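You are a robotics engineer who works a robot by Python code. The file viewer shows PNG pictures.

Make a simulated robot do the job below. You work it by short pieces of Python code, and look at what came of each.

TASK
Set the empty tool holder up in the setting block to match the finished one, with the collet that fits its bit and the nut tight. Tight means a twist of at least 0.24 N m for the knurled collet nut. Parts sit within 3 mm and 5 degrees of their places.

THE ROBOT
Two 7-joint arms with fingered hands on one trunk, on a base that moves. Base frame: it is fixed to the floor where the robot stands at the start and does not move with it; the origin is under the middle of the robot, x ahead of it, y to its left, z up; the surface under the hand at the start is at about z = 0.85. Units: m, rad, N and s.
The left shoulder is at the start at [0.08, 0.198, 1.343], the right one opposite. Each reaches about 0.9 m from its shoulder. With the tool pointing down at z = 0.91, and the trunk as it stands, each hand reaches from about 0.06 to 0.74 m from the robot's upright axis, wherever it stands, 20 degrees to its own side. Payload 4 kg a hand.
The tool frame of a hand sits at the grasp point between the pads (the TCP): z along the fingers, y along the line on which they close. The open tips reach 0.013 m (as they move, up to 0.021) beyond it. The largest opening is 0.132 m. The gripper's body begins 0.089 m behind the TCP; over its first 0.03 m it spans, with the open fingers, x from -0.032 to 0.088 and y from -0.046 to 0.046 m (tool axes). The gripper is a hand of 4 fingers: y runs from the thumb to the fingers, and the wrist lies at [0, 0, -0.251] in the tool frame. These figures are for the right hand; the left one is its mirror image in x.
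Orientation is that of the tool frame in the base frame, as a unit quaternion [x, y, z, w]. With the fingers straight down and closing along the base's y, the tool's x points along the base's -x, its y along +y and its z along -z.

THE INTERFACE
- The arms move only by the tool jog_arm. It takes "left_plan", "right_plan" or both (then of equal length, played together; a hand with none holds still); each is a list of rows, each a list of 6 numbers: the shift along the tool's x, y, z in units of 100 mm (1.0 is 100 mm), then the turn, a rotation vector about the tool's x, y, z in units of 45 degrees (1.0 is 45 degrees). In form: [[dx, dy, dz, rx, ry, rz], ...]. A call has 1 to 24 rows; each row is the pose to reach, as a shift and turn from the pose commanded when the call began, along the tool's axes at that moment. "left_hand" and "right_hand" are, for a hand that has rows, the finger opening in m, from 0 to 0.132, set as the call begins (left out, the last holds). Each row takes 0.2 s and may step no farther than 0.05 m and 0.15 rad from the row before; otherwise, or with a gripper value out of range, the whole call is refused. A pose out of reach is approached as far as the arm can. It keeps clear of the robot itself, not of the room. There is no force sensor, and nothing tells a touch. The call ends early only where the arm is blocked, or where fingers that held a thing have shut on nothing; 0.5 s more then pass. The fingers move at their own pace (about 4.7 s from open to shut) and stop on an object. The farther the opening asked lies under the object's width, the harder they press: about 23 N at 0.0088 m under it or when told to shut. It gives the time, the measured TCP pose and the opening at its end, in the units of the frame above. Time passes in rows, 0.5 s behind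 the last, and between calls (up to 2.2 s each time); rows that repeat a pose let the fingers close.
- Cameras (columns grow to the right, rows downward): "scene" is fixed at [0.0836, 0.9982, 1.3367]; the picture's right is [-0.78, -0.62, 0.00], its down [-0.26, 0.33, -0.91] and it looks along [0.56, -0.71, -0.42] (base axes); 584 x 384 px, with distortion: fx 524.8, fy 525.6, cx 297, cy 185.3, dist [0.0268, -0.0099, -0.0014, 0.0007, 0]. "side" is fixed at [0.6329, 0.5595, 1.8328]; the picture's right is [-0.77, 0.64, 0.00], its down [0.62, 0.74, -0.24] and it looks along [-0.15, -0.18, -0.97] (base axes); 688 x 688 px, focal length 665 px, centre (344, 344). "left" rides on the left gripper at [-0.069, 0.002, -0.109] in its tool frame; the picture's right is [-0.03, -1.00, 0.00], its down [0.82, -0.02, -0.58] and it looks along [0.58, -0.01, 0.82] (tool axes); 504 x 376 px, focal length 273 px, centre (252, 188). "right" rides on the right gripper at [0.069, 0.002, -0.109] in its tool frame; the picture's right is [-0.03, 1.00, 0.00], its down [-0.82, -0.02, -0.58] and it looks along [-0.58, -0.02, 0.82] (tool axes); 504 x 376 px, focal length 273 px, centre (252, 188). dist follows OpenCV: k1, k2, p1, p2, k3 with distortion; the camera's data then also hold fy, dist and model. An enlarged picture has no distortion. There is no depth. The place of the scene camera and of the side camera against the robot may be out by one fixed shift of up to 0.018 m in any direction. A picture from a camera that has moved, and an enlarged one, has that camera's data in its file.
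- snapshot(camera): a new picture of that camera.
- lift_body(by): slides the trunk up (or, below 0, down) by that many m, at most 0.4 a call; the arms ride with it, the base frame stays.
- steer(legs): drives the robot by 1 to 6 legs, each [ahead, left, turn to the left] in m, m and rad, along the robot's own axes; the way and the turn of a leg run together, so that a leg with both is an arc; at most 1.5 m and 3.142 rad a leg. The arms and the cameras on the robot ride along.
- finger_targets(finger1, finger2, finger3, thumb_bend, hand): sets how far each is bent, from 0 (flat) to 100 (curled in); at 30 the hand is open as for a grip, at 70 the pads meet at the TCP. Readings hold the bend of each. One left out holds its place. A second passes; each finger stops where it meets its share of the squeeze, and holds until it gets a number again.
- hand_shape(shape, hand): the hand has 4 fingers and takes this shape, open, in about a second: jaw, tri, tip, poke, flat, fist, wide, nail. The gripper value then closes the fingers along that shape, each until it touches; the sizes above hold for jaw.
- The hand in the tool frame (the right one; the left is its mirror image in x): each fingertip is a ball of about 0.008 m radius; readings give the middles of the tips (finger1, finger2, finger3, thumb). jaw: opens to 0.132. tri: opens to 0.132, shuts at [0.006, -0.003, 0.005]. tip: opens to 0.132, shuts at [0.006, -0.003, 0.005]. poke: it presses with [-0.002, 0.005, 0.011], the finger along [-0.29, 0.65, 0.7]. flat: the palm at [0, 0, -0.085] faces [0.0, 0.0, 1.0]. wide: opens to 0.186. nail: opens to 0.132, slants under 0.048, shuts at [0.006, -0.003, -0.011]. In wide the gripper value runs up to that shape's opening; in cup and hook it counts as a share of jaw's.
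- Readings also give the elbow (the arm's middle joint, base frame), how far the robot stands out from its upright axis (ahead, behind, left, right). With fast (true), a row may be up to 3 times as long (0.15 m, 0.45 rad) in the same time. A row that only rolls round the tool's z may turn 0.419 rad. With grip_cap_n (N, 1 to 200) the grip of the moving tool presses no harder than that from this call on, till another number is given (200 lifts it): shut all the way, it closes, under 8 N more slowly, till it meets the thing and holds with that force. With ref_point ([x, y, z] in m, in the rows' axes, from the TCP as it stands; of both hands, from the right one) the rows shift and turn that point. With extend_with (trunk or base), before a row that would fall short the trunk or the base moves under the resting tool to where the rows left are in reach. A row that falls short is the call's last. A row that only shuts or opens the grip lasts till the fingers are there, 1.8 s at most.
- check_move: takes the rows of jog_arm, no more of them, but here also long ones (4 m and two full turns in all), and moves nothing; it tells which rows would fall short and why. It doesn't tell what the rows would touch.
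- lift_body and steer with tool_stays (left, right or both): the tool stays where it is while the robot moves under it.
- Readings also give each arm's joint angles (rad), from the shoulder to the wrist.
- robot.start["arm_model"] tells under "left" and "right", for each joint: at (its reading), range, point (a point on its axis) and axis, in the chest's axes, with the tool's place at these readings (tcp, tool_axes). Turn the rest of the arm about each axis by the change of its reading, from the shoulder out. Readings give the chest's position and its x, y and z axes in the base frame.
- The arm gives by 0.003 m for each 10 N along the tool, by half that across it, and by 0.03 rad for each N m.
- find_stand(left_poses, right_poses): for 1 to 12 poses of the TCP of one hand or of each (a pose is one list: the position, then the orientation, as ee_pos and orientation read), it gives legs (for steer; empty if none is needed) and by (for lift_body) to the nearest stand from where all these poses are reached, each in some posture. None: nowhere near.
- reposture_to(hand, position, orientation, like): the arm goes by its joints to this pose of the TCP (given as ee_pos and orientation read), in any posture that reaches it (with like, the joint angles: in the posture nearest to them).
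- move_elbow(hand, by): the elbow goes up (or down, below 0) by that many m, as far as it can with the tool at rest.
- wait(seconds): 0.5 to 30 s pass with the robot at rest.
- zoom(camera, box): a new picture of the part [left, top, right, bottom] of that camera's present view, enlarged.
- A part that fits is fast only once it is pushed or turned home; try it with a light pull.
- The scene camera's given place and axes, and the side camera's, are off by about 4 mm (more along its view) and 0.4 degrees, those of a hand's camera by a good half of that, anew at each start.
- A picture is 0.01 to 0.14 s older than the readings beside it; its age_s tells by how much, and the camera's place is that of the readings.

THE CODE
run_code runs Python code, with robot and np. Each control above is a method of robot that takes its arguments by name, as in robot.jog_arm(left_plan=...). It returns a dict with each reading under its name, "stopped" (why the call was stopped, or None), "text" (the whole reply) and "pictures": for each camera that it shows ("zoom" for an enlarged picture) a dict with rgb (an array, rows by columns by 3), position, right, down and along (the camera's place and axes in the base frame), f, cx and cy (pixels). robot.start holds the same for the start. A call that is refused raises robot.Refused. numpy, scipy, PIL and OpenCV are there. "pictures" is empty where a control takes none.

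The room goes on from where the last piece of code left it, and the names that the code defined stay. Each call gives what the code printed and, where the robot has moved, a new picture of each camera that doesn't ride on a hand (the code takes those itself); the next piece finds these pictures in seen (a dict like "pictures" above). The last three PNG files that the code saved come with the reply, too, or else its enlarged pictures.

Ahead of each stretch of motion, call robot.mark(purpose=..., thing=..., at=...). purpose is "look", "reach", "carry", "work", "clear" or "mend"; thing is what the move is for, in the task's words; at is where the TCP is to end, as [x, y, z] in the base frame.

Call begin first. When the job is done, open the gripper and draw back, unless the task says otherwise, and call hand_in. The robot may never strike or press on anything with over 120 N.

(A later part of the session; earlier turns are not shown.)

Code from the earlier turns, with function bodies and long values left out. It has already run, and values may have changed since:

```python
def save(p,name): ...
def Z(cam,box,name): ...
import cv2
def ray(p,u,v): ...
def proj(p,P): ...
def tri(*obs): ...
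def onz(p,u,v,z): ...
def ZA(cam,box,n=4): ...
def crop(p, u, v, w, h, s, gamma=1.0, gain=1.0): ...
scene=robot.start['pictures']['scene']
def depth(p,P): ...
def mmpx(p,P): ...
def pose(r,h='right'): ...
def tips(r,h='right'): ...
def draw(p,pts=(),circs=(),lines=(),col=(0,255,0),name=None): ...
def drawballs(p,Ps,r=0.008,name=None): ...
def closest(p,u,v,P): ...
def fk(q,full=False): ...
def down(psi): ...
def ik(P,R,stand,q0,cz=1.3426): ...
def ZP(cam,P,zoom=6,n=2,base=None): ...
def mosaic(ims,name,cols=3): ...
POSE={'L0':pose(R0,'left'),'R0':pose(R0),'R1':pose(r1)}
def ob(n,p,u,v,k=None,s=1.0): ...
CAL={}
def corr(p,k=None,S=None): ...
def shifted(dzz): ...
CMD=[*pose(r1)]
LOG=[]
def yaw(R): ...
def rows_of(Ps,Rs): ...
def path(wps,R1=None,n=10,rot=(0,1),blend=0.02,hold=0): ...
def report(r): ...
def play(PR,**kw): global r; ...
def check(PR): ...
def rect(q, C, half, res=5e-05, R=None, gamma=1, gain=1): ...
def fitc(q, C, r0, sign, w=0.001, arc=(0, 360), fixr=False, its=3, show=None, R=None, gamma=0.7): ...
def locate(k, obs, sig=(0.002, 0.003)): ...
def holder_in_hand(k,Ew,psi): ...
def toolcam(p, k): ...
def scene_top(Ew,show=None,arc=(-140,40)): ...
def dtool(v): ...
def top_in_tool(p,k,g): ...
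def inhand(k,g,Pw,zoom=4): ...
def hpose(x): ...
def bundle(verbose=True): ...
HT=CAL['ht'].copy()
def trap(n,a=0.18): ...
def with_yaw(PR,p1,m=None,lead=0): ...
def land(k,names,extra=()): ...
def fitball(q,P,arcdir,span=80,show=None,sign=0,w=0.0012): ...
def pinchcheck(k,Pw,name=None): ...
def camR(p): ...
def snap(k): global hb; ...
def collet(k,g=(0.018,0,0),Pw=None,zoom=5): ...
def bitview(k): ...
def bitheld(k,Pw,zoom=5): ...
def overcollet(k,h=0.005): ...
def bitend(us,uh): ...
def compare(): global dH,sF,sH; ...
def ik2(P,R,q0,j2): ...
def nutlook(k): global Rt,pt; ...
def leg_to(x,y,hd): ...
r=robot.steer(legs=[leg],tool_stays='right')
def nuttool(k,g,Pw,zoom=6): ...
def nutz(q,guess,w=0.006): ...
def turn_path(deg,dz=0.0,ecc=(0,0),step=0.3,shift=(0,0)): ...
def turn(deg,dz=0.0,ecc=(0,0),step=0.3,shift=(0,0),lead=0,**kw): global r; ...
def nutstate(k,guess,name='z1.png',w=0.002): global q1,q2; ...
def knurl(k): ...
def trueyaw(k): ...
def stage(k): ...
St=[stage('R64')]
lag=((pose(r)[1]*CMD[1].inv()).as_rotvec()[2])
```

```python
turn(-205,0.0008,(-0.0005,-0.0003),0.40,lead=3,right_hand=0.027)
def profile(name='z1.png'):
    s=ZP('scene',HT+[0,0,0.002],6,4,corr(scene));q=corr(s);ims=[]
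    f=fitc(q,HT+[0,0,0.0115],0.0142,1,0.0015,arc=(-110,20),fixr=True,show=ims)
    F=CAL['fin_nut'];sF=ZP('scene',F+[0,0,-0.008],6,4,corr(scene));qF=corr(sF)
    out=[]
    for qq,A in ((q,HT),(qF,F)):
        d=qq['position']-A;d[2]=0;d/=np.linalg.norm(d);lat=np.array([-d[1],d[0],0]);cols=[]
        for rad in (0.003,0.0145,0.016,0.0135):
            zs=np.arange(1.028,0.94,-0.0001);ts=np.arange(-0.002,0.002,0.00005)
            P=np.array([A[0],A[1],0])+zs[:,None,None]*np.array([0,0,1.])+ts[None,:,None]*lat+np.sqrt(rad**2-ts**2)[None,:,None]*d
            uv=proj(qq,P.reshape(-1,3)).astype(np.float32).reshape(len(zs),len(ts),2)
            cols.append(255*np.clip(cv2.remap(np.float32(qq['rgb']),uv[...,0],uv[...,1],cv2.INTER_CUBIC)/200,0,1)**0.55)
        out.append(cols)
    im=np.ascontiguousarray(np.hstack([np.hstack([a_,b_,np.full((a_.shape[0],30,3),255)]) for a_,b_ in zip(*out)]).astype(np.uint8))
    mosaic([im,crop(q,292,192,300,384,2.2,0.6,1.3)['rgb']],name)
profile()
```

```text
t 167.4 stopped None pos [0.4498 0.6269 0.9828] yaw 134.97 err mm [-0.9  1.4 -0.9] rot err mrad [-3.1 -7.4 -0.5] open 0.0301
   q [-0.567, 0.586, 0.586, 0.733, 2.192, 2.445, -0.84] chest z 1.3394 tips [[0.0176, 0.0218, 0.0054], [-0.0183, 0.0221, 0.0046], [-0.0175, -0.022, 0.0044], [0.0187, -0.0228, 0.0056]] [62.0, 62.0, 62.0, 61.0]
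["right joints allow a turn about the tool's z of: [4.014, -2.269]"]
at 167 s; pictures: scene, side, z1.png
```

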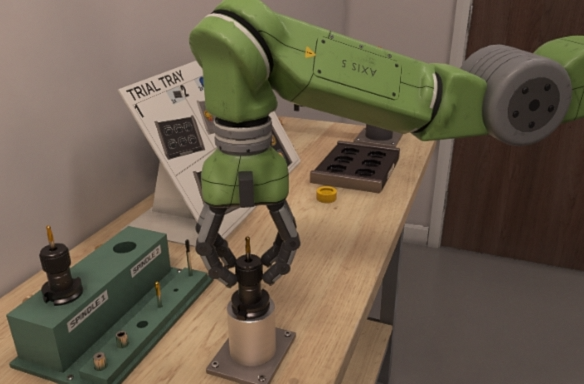

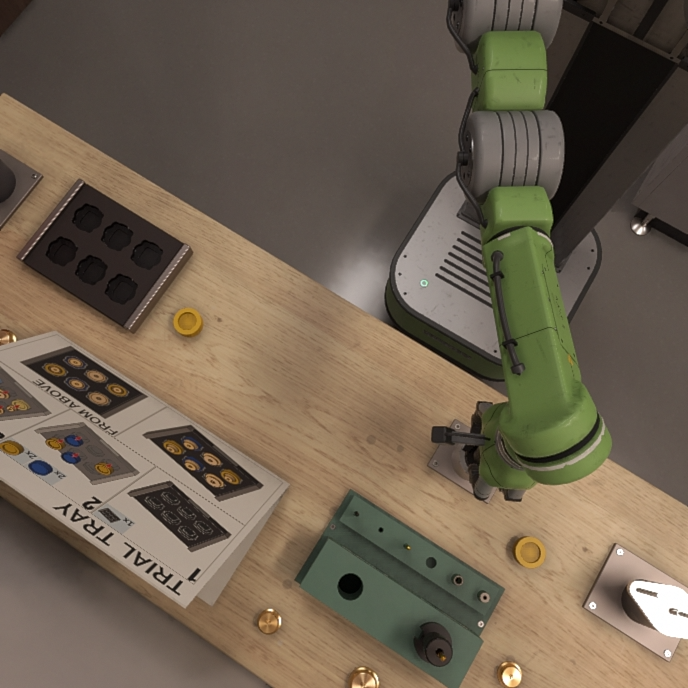

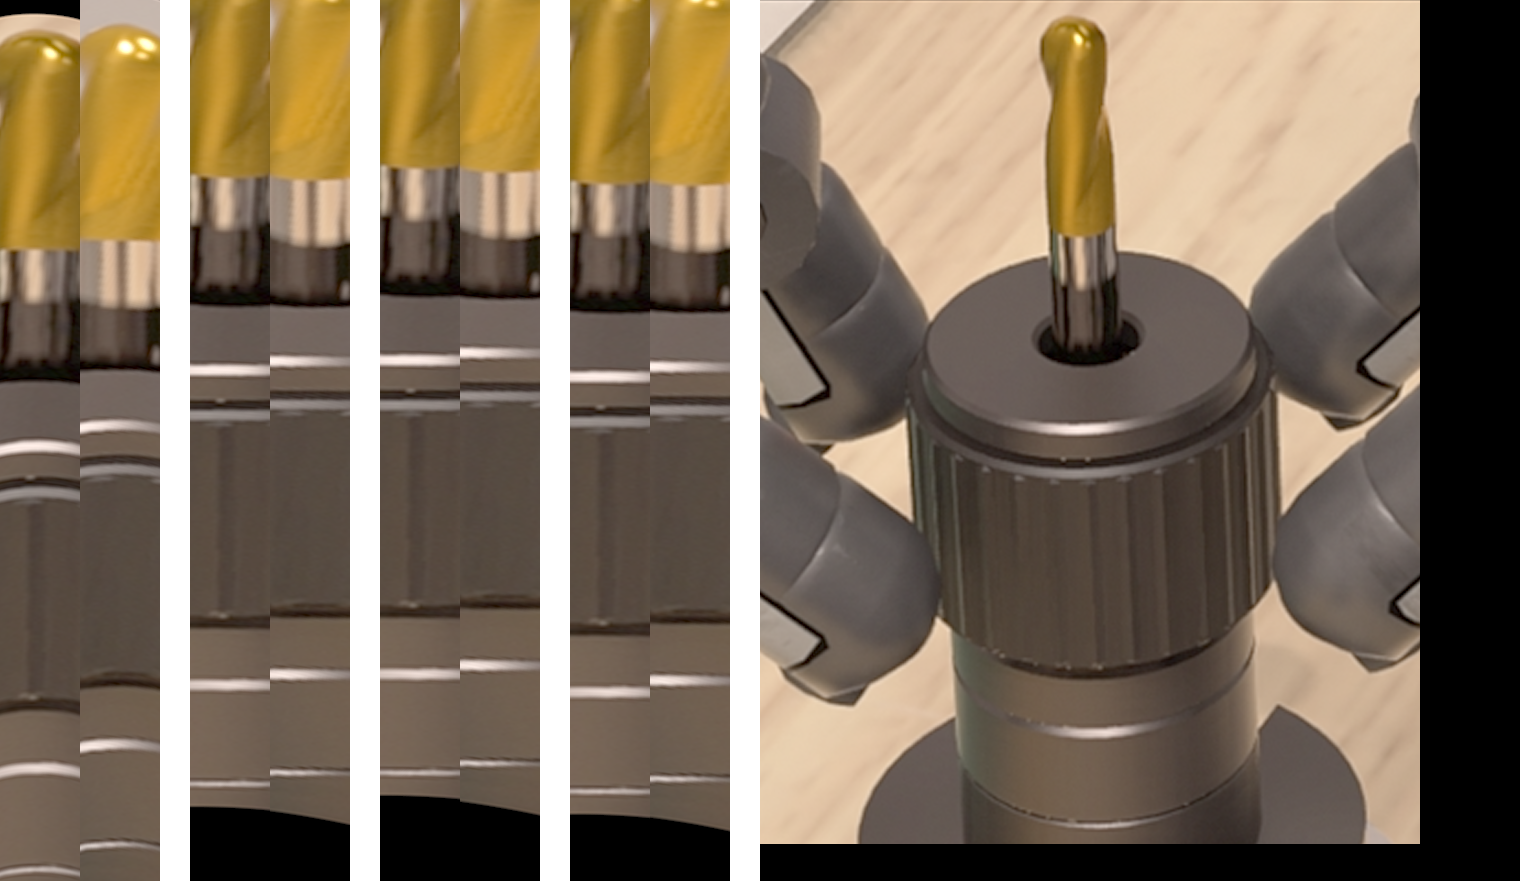

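```python
import inspect
print(CMD[0], yaw(CMD[1]))
```

```text
[0.4507 0.6255 0.9837] 135.0
at 167 s; pictures: none, as the robot has not moved
```

```python
robot.mark(purpose='work',thing='knurled collet nut',at=[float(x) for x in CMD[0]])
play(path([CMD[0]],n=1),right_hand=0.0,grip_cap_n=18)
St.append(stage('R69'))
turn(45,-0.0002,(-0.0005,-0.0003),0.25)
St.append(stage('R70'))
mosaic([s[0] for s in St[-3:]],'z2.png');mosaic([s[1] for s in St[-3:]],'z1.png')
```

```text
t 169.9 stopped None pos [0.4508 0.6265 0.9815] yaw 134.97 err mm [ 0.1  1.  -2.2] rot err mrad [-3.1 -7.4 -0.5] open 0.0059
   q [-0.567, 0.588, 0.583, 0.733, 2.194, 2.442, -0.838] chest z 1.3394 tips [[0.0177, 0.0062, 0.0036], [-0.0184, 0.0128, 0.0034], [-0.0178, -0.0133, 0.0052], [0.0184, -0.0049, 0.0042]] [71.0, 68.0, 68.0, 71.0]
  yaw lag mrad (np.float64(-2.9), 2)
t 171.5 stopped None pos [0.4505 0.6265 0.9816] yaw 89.92 err mm [ 0.2  1.  -1.9] rot err mrad [-2.8 -5.7 -1.4] open 0.006
   q [-0.567, 0.632, 0.457, 0.848, 2.142, 2.512, -0.105] chest z 1.3394 tips [[0.0177, 0.0062, 0.0036], [-0.0184, 0.0128, 0.0034], [-0.0178, -0.0133, 0.0052], [0.0184, -0.0049, 0.0042]] [71.0, 68.0, 68.0, 71.0]
["right joints allow a turn about the tool's z of: [3.142, -3.142]"]
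  yaw lag mrad None
at 171 s; pictures: scene, side, z2.png, z1.png
```

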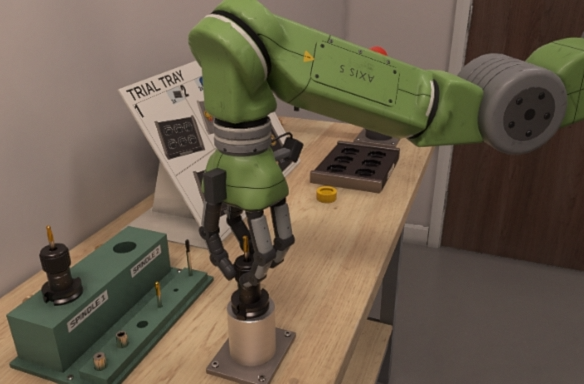

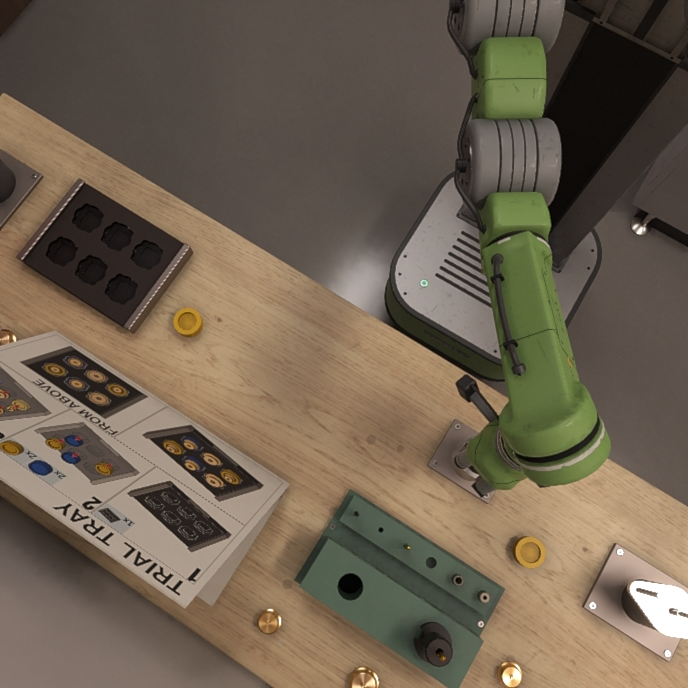

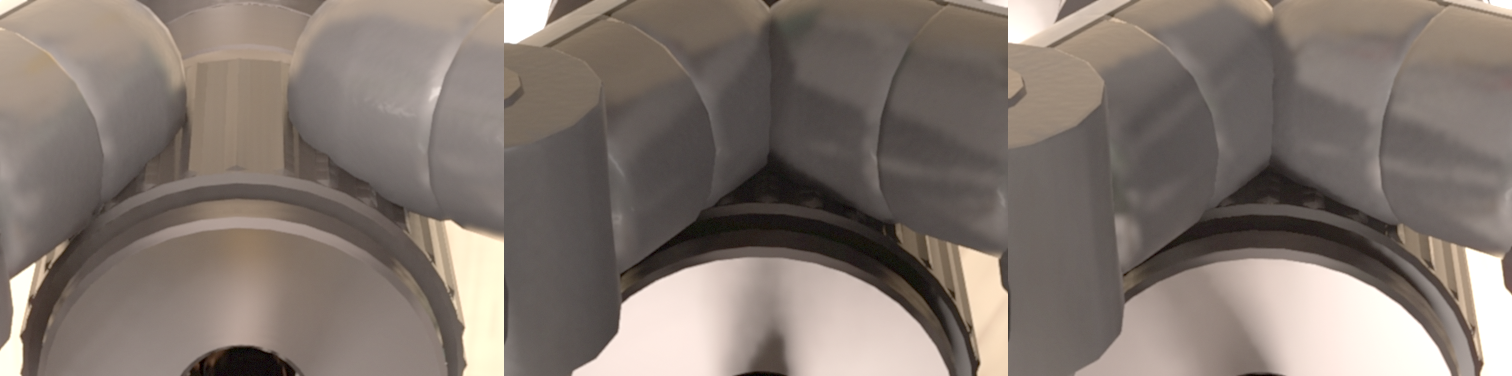

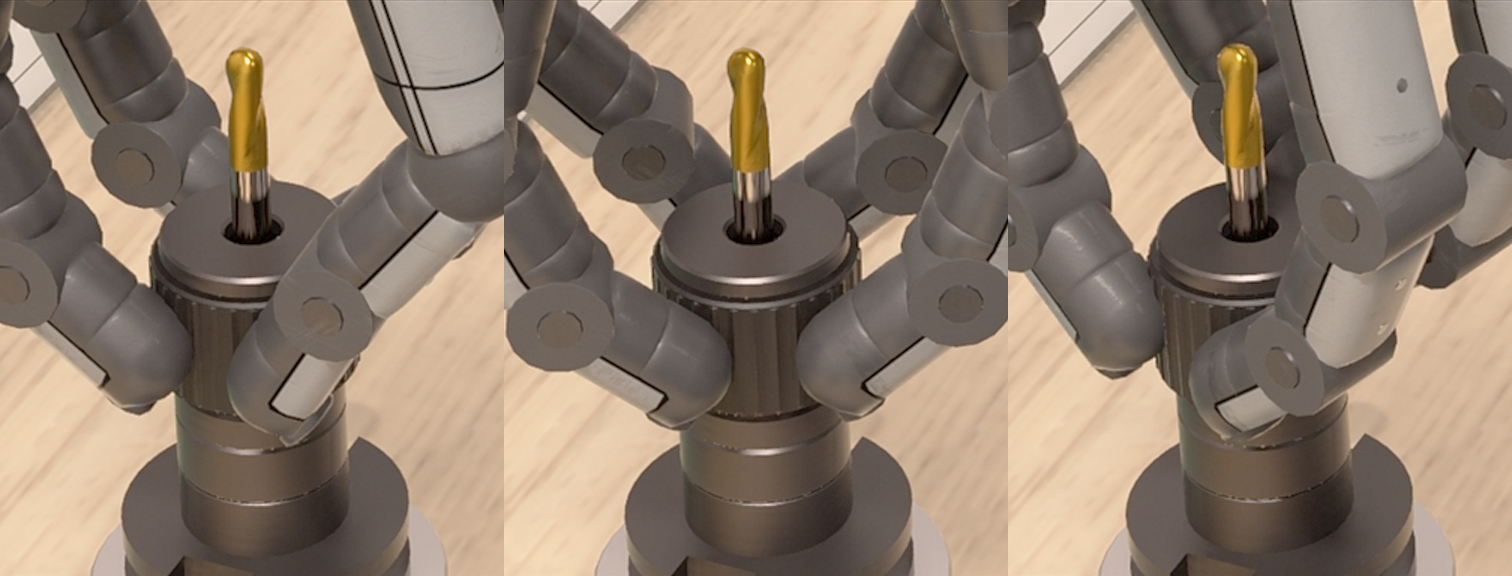

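```python
a=St[-2][0];b=St[-1][0]
def up(im,box,s=5):
    x0,y0,x1,y1=box
    return cv2.resize(im[y0:y1,x0:x1],None,fx=s,fy=s,interpolation=cv2.INTER_CUBIC)
mosaic([up(a,(340,190,504,376)),up(b,(340,190,504,376))],'z1.png')
mosaic([up(a,(180,140,360,230)),up(b,(180,140,360,230))],'z2.png')
print(r['text'])
for l in LOG[-12:]:print(l[2]['time'],l[2]['right_gripper_width'],l[2]['right_fingertips'],l[2]['right_bend'])
```

```text
time: 171.5
left_ee_pos: [-0.0328, 0.8546, 0.9839]
left_orientation: [-0.16, 0.987, 0.0, -0.001]
left_gripper_width: 0.1319
left_shape: jaw
left_bend: [30.0, 30.0, 30.0, 30.0]
left_fingertips: [[-0.0177, 0.0743, 0.0048], [0.0182, 0.0736, 0.005], [0.0181, -0.074, 0.0053], [-0.0178, -0.0742, 0.0049]]
left_joint angles: [1.253, -0.908, 1.593, 1.354, 1.915, 2.787, 2.232]
left_elbow: [-0.0316, 0.562, 1.1309]
right_ee_pos: [0.4505, 0.6265, 0.9816]
right_orientation: [-0.707, 0.708, -0.003, 0.001]
right_gripper_width: 0.006
right_shape: tip
right_bend: [71.0, 68.0, 68.0, 71.0]
right_fingertips: [[0.0177, 0.0062, 0.0036], [-0.0184, 0.0128, 0.0034], [-0.0178, -0.0133, 0.0052], [0.0184, -0.0049, 0.0042]]
right_joint angles: [-0.567, 0.632, 0.457, 0.848, 2.142, 2.512, -0.105]
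right_elbow: [0.2618, 0.3916, 1.1577]
right joints allow a turn about the tool's z of: [3.142, -3.142]
trunk travel left (down, up): [-0.749, 0.091]
robot x, y, heading: [-0.0497, 0.3504, 0.322]
stands out: [0.619, 0.275, 0.558, 0.29]
chest position: [-0.0442, 0.3527, 1.3394]
chest axes: [[0.9483, 0.3173, -0.0016], [-0.3173, 0.9483, -0.0014], [0.0011, 0.0018, 1.0]]
99.7 0.0348 [[0.0177, 0.0245, 0.0061], [-0.0186, 0.0254, 0.0047], [-0.0184, -0.0253, 0.0045], [0.0178, -0.0246, 0.0049]] [59.0, 60.0, 60.0, 59.0]
100.7 0.0348 [[0.0177, 0.0245, 0.0061], [-0.0186, 0.0254, 0.0047], [-0.0184, -0.0253, 0.0045], [0.0178, -0.0246, 0.0049]] [59.0, 60.0, 60.0, 59.0]
108.1 0.0348 [[0.0177, 0.0245, 0.0061], [-0.0186, 0.0254, 0.0047], [-0.0184, -0.0253, 0.0045], [0.0178, -0.0246, 0.0049]] [59.0, 60.0, 60.0, 59.0]
109.8 0.0081 [[0.018, 0.0081, 0.0045], [-0.0184, 0.01, 0.0039], [-0.0181, -0.0136, 0.0042], [0.0194, -0.0102, 0.004]] [70.0, 69.0, 68.0, 68.0]
111.0 0.0071 [[0.018, 0.0081, 0.0045], [-0.0178, 0.0094, 0.0043], [-0.0178, -0.0122, 0.0041], [0.0186, -0.0086, 0.0041]] [70.0, 70.0, 68.0, 68.0]
115.9 0.0081 [[0.018, 0.0081, 0.0045], [-0.0178, 0.0094, 0.0043], [-0.0185, -0.0116, 0.0032], [0.0186, -0.0086, 0.0041]] [70.0, 70.0, 69.0, 68.0]
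118.2 0.0076 [[0.018, 0.0081, 0.0045], [-0.0181, 0.0099, 0.0045], [-0.0185, -0.0116, 0.0032], [0.0186, -0.0086, 0.0041]] [70.0, 70.0, 69.0, 68.0]
119.7 0.0075 [[0.0181, 0.0078, 0.0042], [-0.0181, 0.0099, 0.0045], [-0.0185, -0.0116, 0.0032], [0.0186, -0.0086, 0.0041]] [70.0, 69.0, 69.0, 68.0]
121.2 0.0077 [[0.0183, 0.0079, 0.0036], [-0.0181, 0.0099, 0.0045], [-0.0185, -0.0116, 0.0032], [0.0186, -0.0086, 0.0041]] [70.0, 69.0, 69.0, 68.0]
144.1 0.0084 [[0.0186, 0.0117, 0.0039], [-0.0175, 0.0079, 0.0041], [-0.0177, -0.0082, 0.0055], [0.0191, -0.0123, 0.0039]] [68.0, 70.0, 70.0, 67.0]
155.4 0.0116 [[0.018, 0.0102, 0.0036], [-0.0176, 0.0075, 0.0047], [-0.0179, -0.0103, 0.0027], [0.0195, -0.0132, 0.0043]] [69.0, 71.0, 69.0, 66.0]
169.9 0.0059 [[0.0177, 0.0062, 0.0036], [-0.0184, 0.0128, 0.0034], [-0.0178, -0.0133, 0.0052], [0.0184, -0.0049, 0.0042]] [71.0, 68.0, 68.0, 71.0]
at 171 s; pictures: z1.png, z2.png
```

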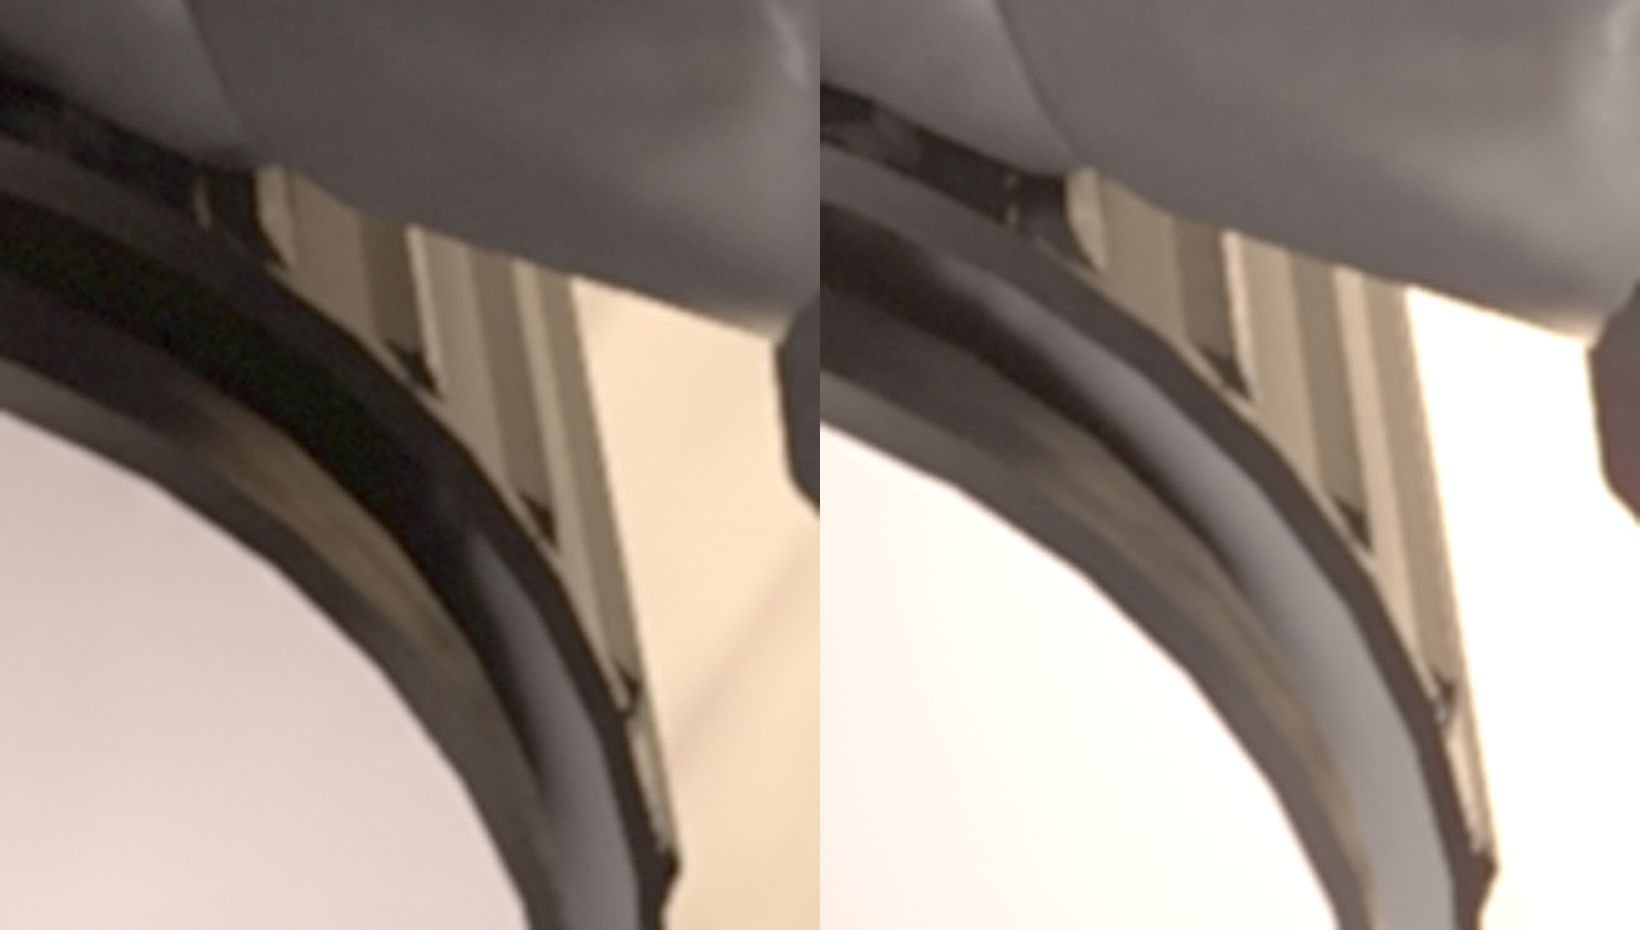

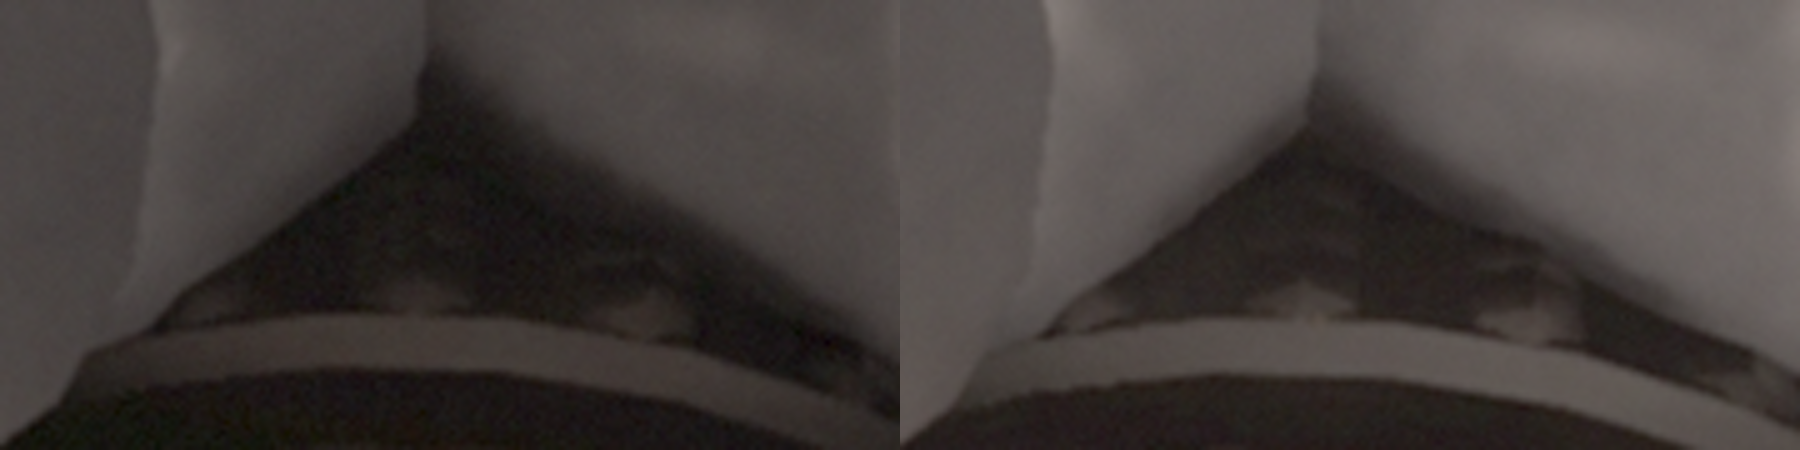

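```python
turn(62,-0.0003,(-0.0005,-0.0003),0.25)
St.append(stage('R71'))
mosaic([up(s[0],(340,190,504,376),3.5) for s in St[-3:]],'z2.png');mosaic([s[1] for s in St[-3:]],'z1.png')
```

```text
t 173.2 stopped None pos [0.4482 0.6258 0.9833] yaw 27.77 err mm [-1.8 -0.3  0.1] rot err mrad [-3.4 -2.9 -4.1] open 0.005
   q [-0.567, 0.696, 0.284, 0.993, 2.079, 2.594, 0.916] chest z 1.3394 tips [[0.0177, 0.0062, 0.0036], [-0.0175, 0.0118, 0.0042], [-0.0178, -0.0133, 0.0052], [0.0184, -0.0049, 0.0042]] [71.0, 68.0, 68.0, 71.0]
["right joints allow a turn about the tool's z of: [2.094, -4.189]"]
  yaw lag mrad None
at 173 s; pictures: scene, side, z2.png, z1.png
```

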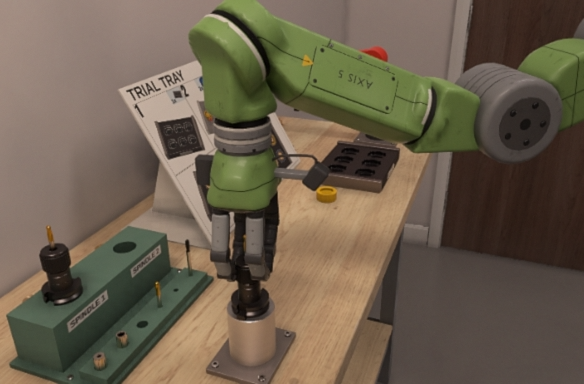

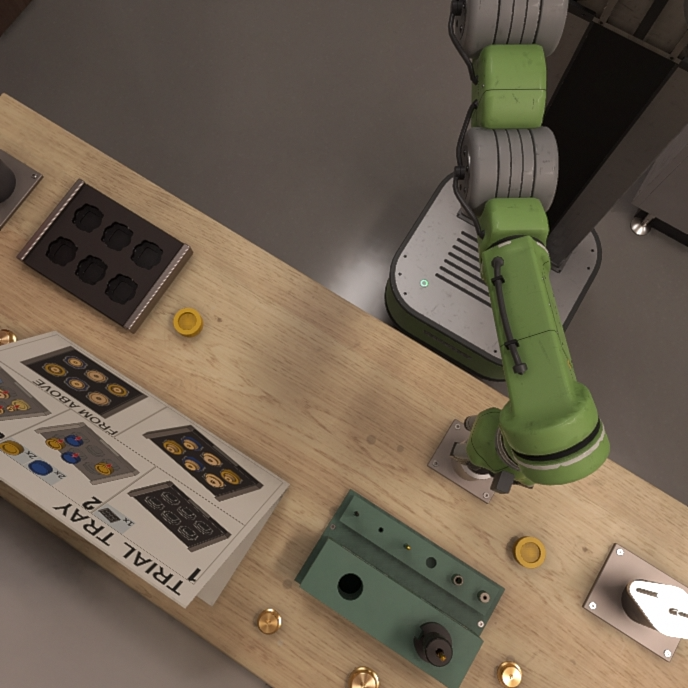

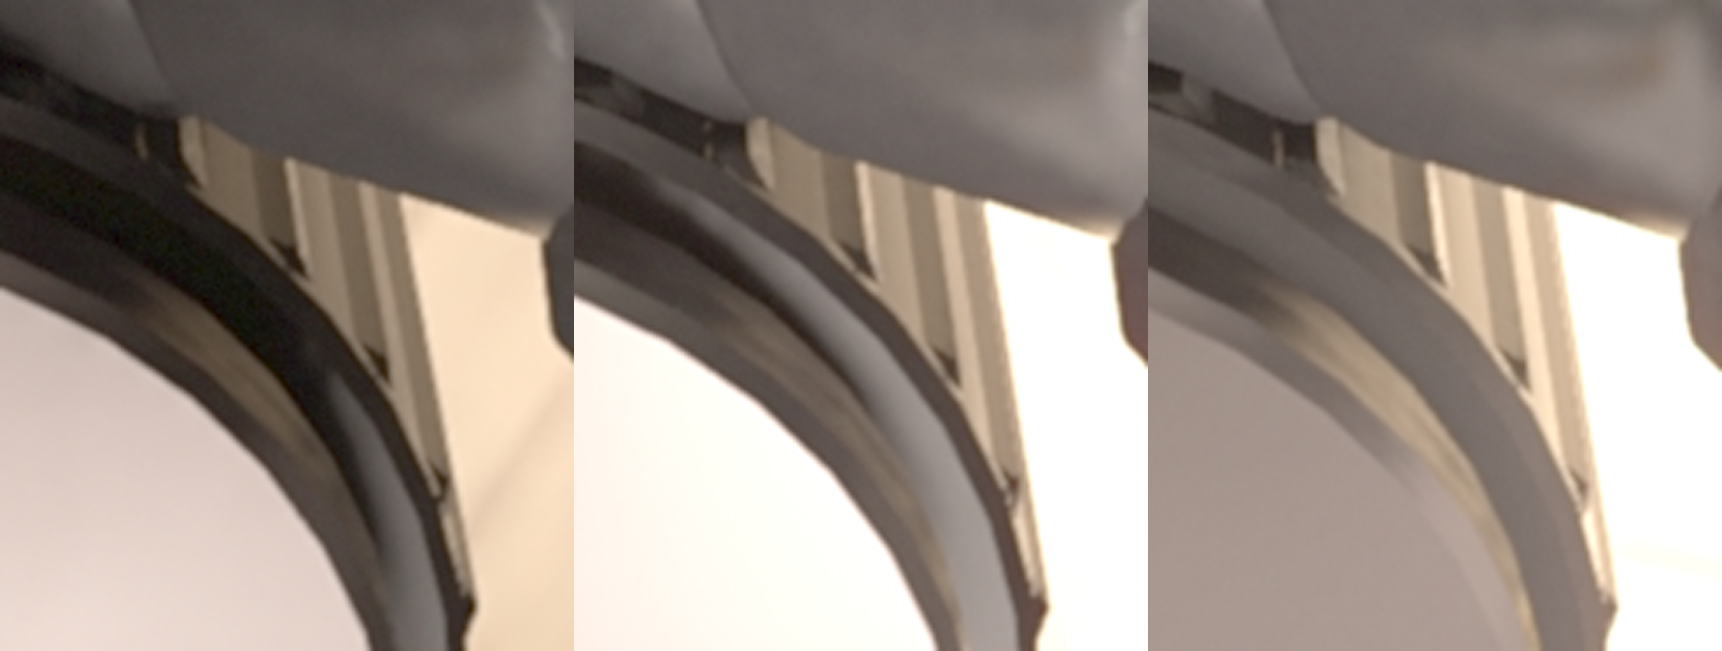

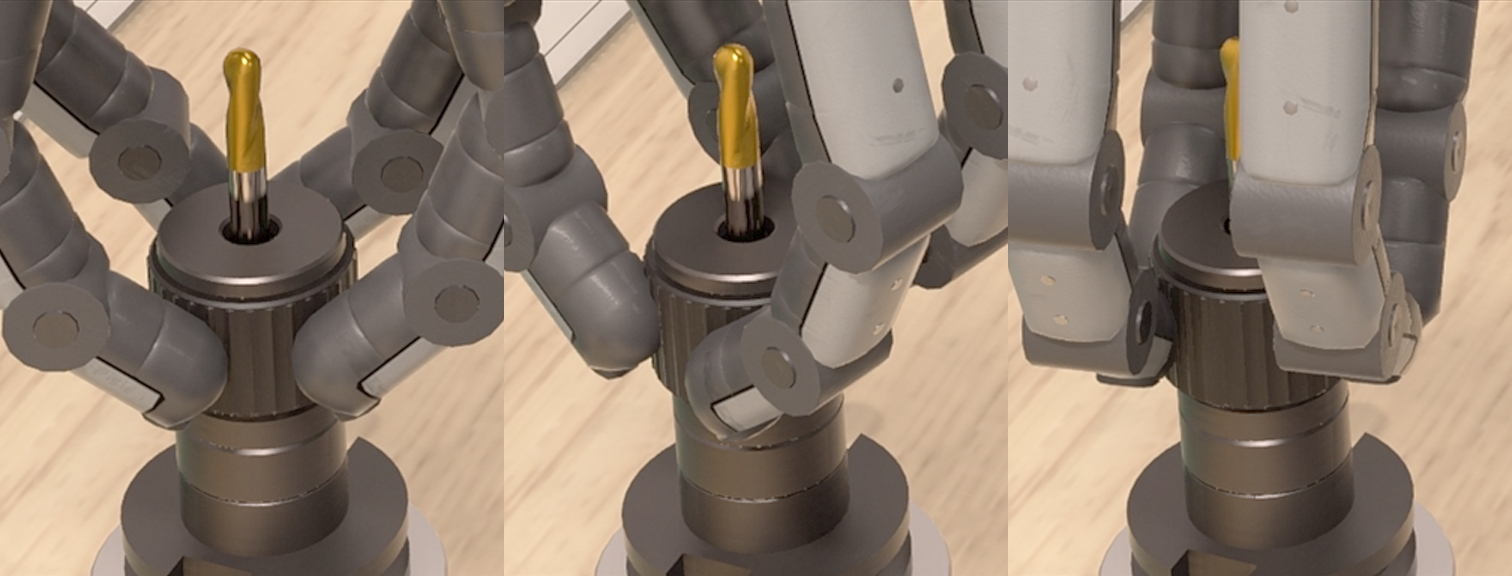

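```python
profile()
mosaic([up(s[1],(150,370,380,560),2.8) for s in St[-3:]],'z2.png')
print(len(St))
```

```text
8
at 173 s; pictures: z1.png, z2.png
```

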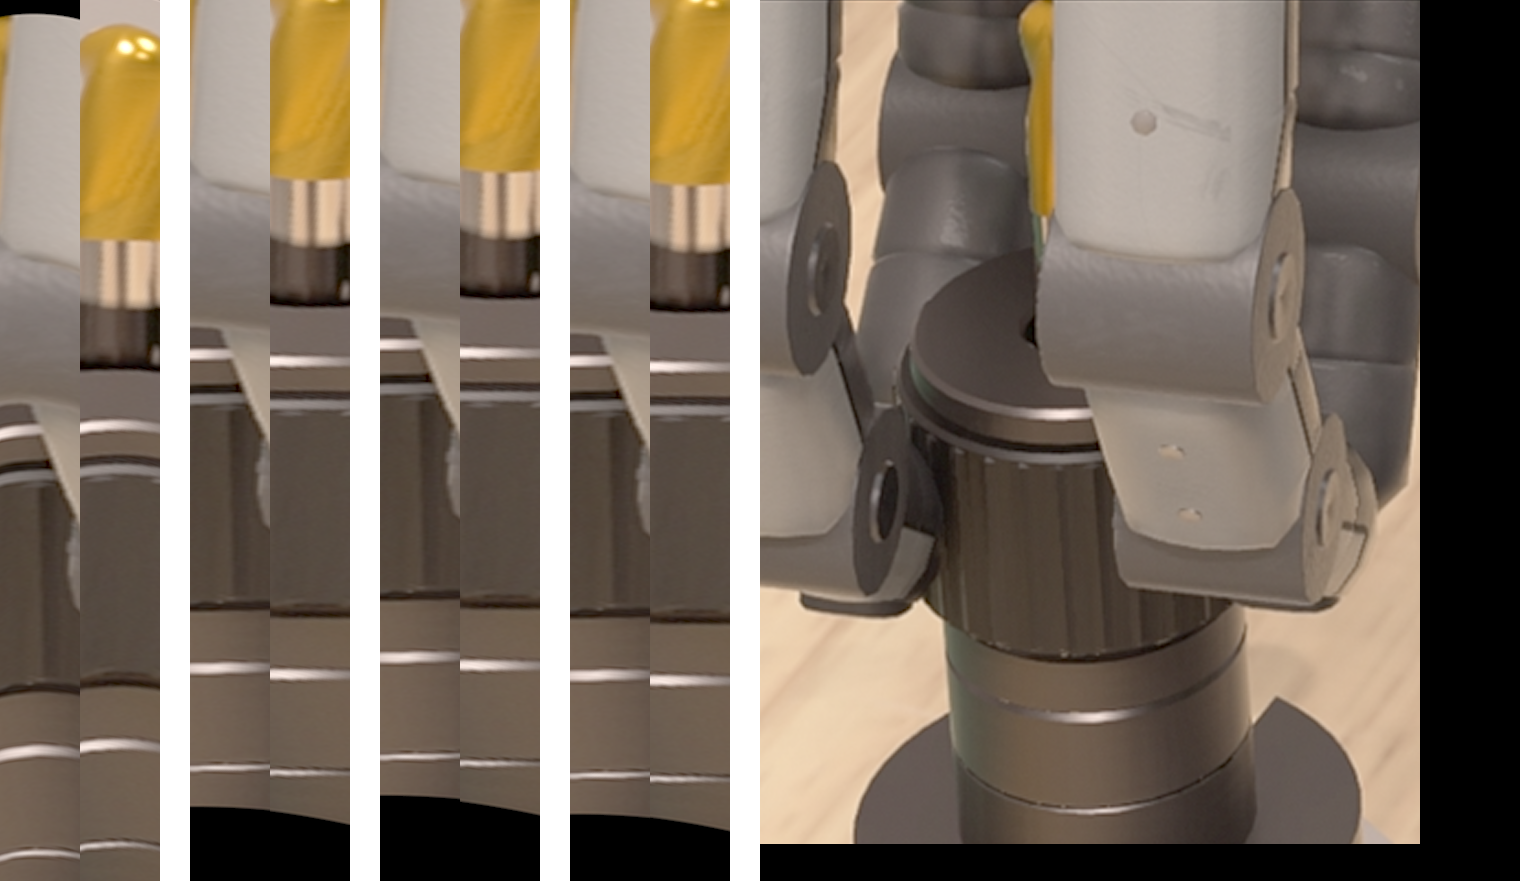

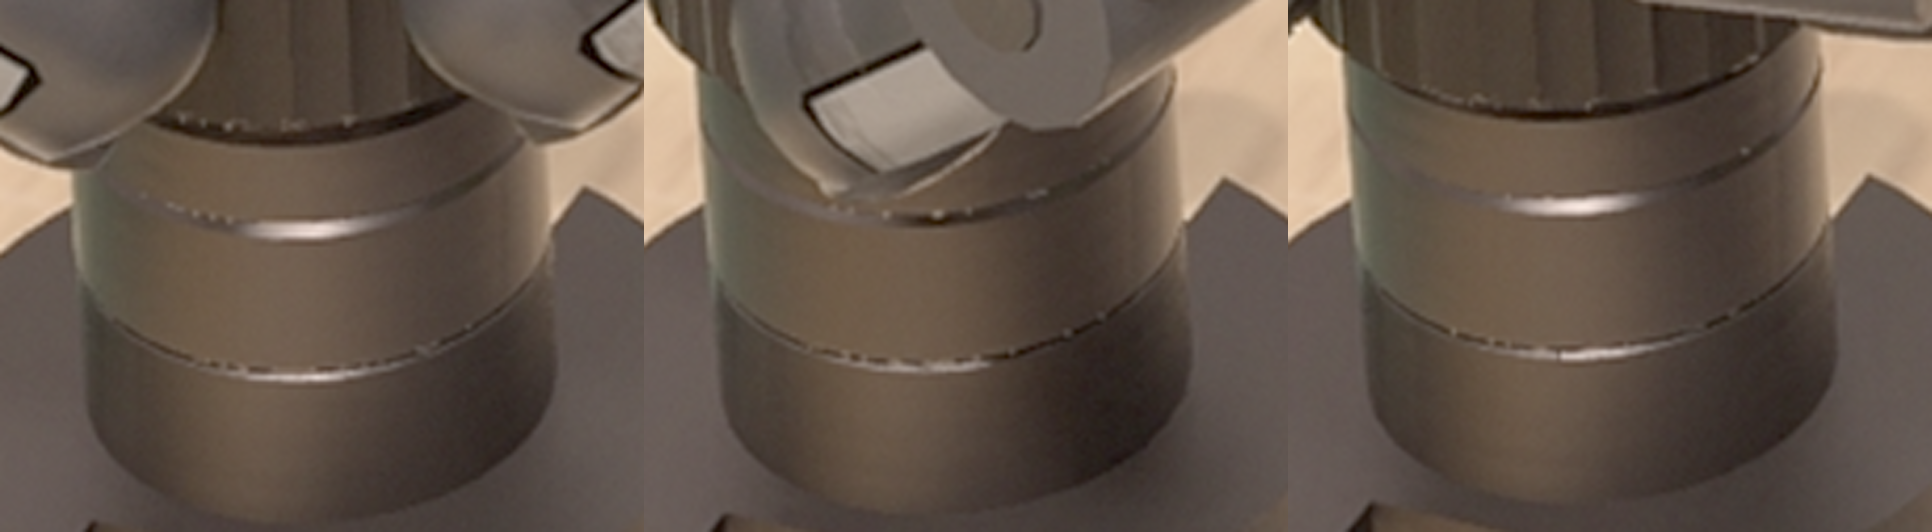

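```python
def gap(name='z1.png',show=True):
    F=CAL['fin_nut'];out=[];ims=[]
    for A in (HT,F):
        s=ZP('scene',np.array([A[0],A[1],0.955]),6,6,corr(scene));qq=corr(s);ims.append(crop(qq,292,192,330,384,2.2,0.6,1.3)['rgb'])
        d=qq['position']-A;d[2]=0;d/=np.linalg.norm(d);lat=np.array([-d[1],d[0],0]);rad=0.0135
        zs=np.arange(0.975,0.925,-0.00006);ts=np.arange(-0.004,0.004,0.00005)
        P=np.array([A[0],A[1],0])+zs[:,None,None]*np.array([0,0,1.])+ts[None,:,None]*lat+np.sqrt(rad**2-ts**2)[None,:,None]*d
        uv=proj(qq,P.reshape(-1,3)).astype(np.float32).reshape(len(zs),len(ts),2)
        im=cv2.remap(np.float32(qq['rgb']),uv[...,0],uv[...,1],cv2.INTER_CUBIC)
        g=im[:,50:110].mean((1,2));dg=np.gradient(cv2.GaussianBlur(g[:,None],(0,0),1.5)[:,0])
        from scipy.signal import find_peaks
        pk,_=find_peaks(abs(dg),height=0.5)
        print([(round(zs[i]*1000,2),round(float(dg[i]),1)) for i in pk])
        out.append(255*np.clip(im/160,0,1)**0.6)
    mosaic([np.ascontiguousarray(np.hstack(out).astype(np.uint8))]+ims,name)
gap()
```

```text
[(np.float64(967.86), 0.7), (np.float64(967.08), -2.9), (np.float64(966.3), 3.9), (np.float64(961.5), -1.0), (np.float64(961.02), 13.5), (np.float64(960.12), -12.9), (np.float64(959.58), 0.8), (np.float64(951.24), -0.8), (np.float64(950.76), 13.4), (np.float64(950.34), -14.2), (np.float64(949.86), 1.1), (np.float64(933.3), 3.0), (np.float64(929.64), -0.7), (np.float64(929.22), 6.3), (np.float64(928.74), -7.3), (np.float64(928.26), 0.8), (np.float64(927.78), -0.8), (np.float64(927.24), 14.8), (np.float64(926.7), -0.9), (np.float64(926.22), 0.8)]
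[(np.float64(967.2), -1.9), (np.float64(966.48), -1.3), (np.float64(965.7), 4.3), (np.float64(961.02), -0.9), (np.float64(960.48), 13.6), (np.float64(959.64), -12.3), (np.float64(959.1), 0.7), (np.float64(950.88), -2.5), (np.float64(950.46), 13.3), (np.float64(950.04), -12.2), (np.float64(949.56), 0.7), (np.float64(940.32), 1.2), (np.float64(934.14), 0.7), (np.float64(930.06), -3.0), (np.float64(929.52), 1.7), (np.float64(928.56), -0.6), (np.float64(927.96), 10.9), (np.float64(927.48), -0.7), (np.float64(926.94), 0.7)]
at 173 s; pictures: none, as the robot has not moved
```

```python
gap('z3.png')
```

```text
[(np.float64(967.86), 0.7), (np.float64(967.08), -2.9), (np.float64(966.3), 3.9), (np.float64(961.5), -0.9), (np.float64(961.02), 13.5), (np.float64(960.12), -12.9), (np.float64(959.58), 0.8), (np.float64(951.24), -0.8), (np.float64(950.76), 13.3), (np.float64(950.34), -14.2), (np.float64(949.86), 1.1), (np.float64(933.3), 3.0), (np.float64(929.64), -0.6), (np.float64(929.22), 6.3), (np.float64(928.74), -7.3), (np.float64(928.26), 0.8), (np.float64(927.78), -0.8), (np.float64(927.24), 14.8), (np.float64(926.7), -0.9), (np.float64(926.22), 0.8), (np.float64(925.68), 0.5)]
[(np.float64(967.2), -1.9), (np.float64(966.48), -1.3), (np.float64(965.7), 4.2), (np.float64(961.02), -0.9), (np.float64(960.48), 13.5), (np.float64(959.64), -12.4), (np.float64(959.1), 0.6), (np.float64(950.88), -2.5), (np.float64(950.46), 13.3), (np.float64(950.04), -12.2), (np.float64(949.56), 0.7), (np.float64(940.32), 1.2), (np.float64(934.14), 0.7), (np.float64(930.06), -3.1), (np.float64(929.52), 1.7), (np.float64(928.56), -0.5), (np.float64(927.96), 10.9), (np.float64(927.48), -0.7), (np.float64(926.94), 0.7)]
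at 173 s; pictures: none, as the robot has not moved
```

```python
from PIL import Image
im=Image.open('z3.png');print(im.size)
im.resize((im.size[0]*3//4,im.size[1]*3//4)).save('z1.png')
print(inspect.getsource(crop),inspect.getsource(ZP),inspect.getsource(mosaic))
```

```text
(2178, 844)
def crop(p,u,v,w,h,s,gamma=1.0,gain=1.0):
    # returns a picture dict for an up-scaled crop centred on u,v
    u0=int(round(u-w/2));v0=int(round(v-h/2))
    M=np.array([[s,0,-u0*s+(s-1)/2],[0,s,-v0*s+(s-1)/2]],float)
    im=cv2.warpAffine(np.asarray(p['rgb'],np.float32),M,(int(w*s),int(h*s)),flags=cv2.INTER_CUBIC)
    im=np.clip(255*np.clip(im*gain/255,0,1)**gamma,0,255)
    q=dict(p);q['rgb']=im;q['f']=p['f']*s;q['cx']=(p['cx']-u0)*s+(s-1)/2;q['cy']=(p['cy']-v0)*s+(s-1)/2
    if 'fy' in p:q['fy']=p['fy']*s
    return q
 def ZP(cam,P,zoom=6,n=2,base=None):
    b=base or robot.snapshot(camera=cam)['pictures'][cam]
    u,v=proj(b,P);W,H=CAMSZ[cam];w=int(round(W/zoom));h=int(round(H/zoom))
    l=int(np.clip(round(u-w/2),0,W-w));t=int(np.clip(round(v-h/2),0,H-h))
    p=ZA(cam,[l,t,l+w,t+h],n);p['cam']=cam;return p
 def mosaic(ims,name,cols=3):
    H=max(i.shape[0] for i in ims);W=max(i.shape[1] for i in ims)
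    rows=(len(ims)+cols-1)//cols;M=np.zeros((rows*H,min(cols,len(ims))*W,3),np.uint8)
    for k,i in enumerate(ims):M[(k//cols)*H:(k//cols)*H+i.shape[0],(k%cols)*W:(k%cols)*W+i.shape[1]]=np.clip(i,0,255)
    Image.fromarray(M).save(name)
at 173 s; pictures: z1.png
```

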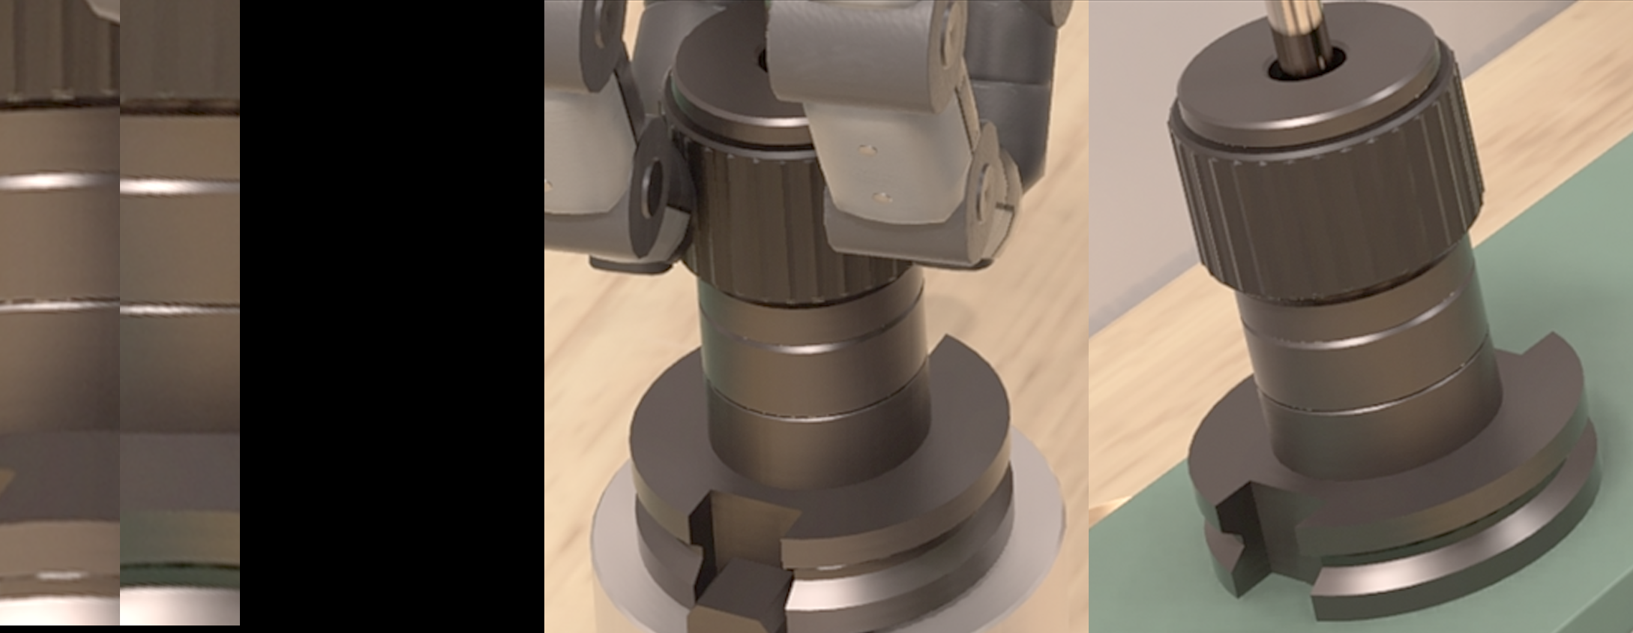

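```python
mosaic([up(s[1],(135,150,375,540),2.0) for s in St],'z1.png',cols=4)
mosaic([cv2.resize(s[0],None,fx=0.98,fy=0.98) for s in St],'z2.png',cols=4)
print([(k,round(yaw(POSE[k][1]),1)) for k in list(POSE)[-14:]])
```

```text
[('R58', np.float64(120.0)), ('R59', np.float64(-65.0)), ('R60', np.float64(-109.5)), ('R61', np.float64(-70.0)), ('R62', np.float64(-109.8)), ('R63', np.float64(-70.2)), ('R64', np.float64(-110.0)), ('R65', np.float64(89.9)), ('R66', np.float64(29.9)), ('R67', np.float64(-20.1)), ('R68', np.float64(-70.2)), ('R69', np.float64(134.9)), ('R70', np.float64(89.9)), ('R71', np.float64(27.8))]
at 173 s; pictures: z1.png, z2.png
```

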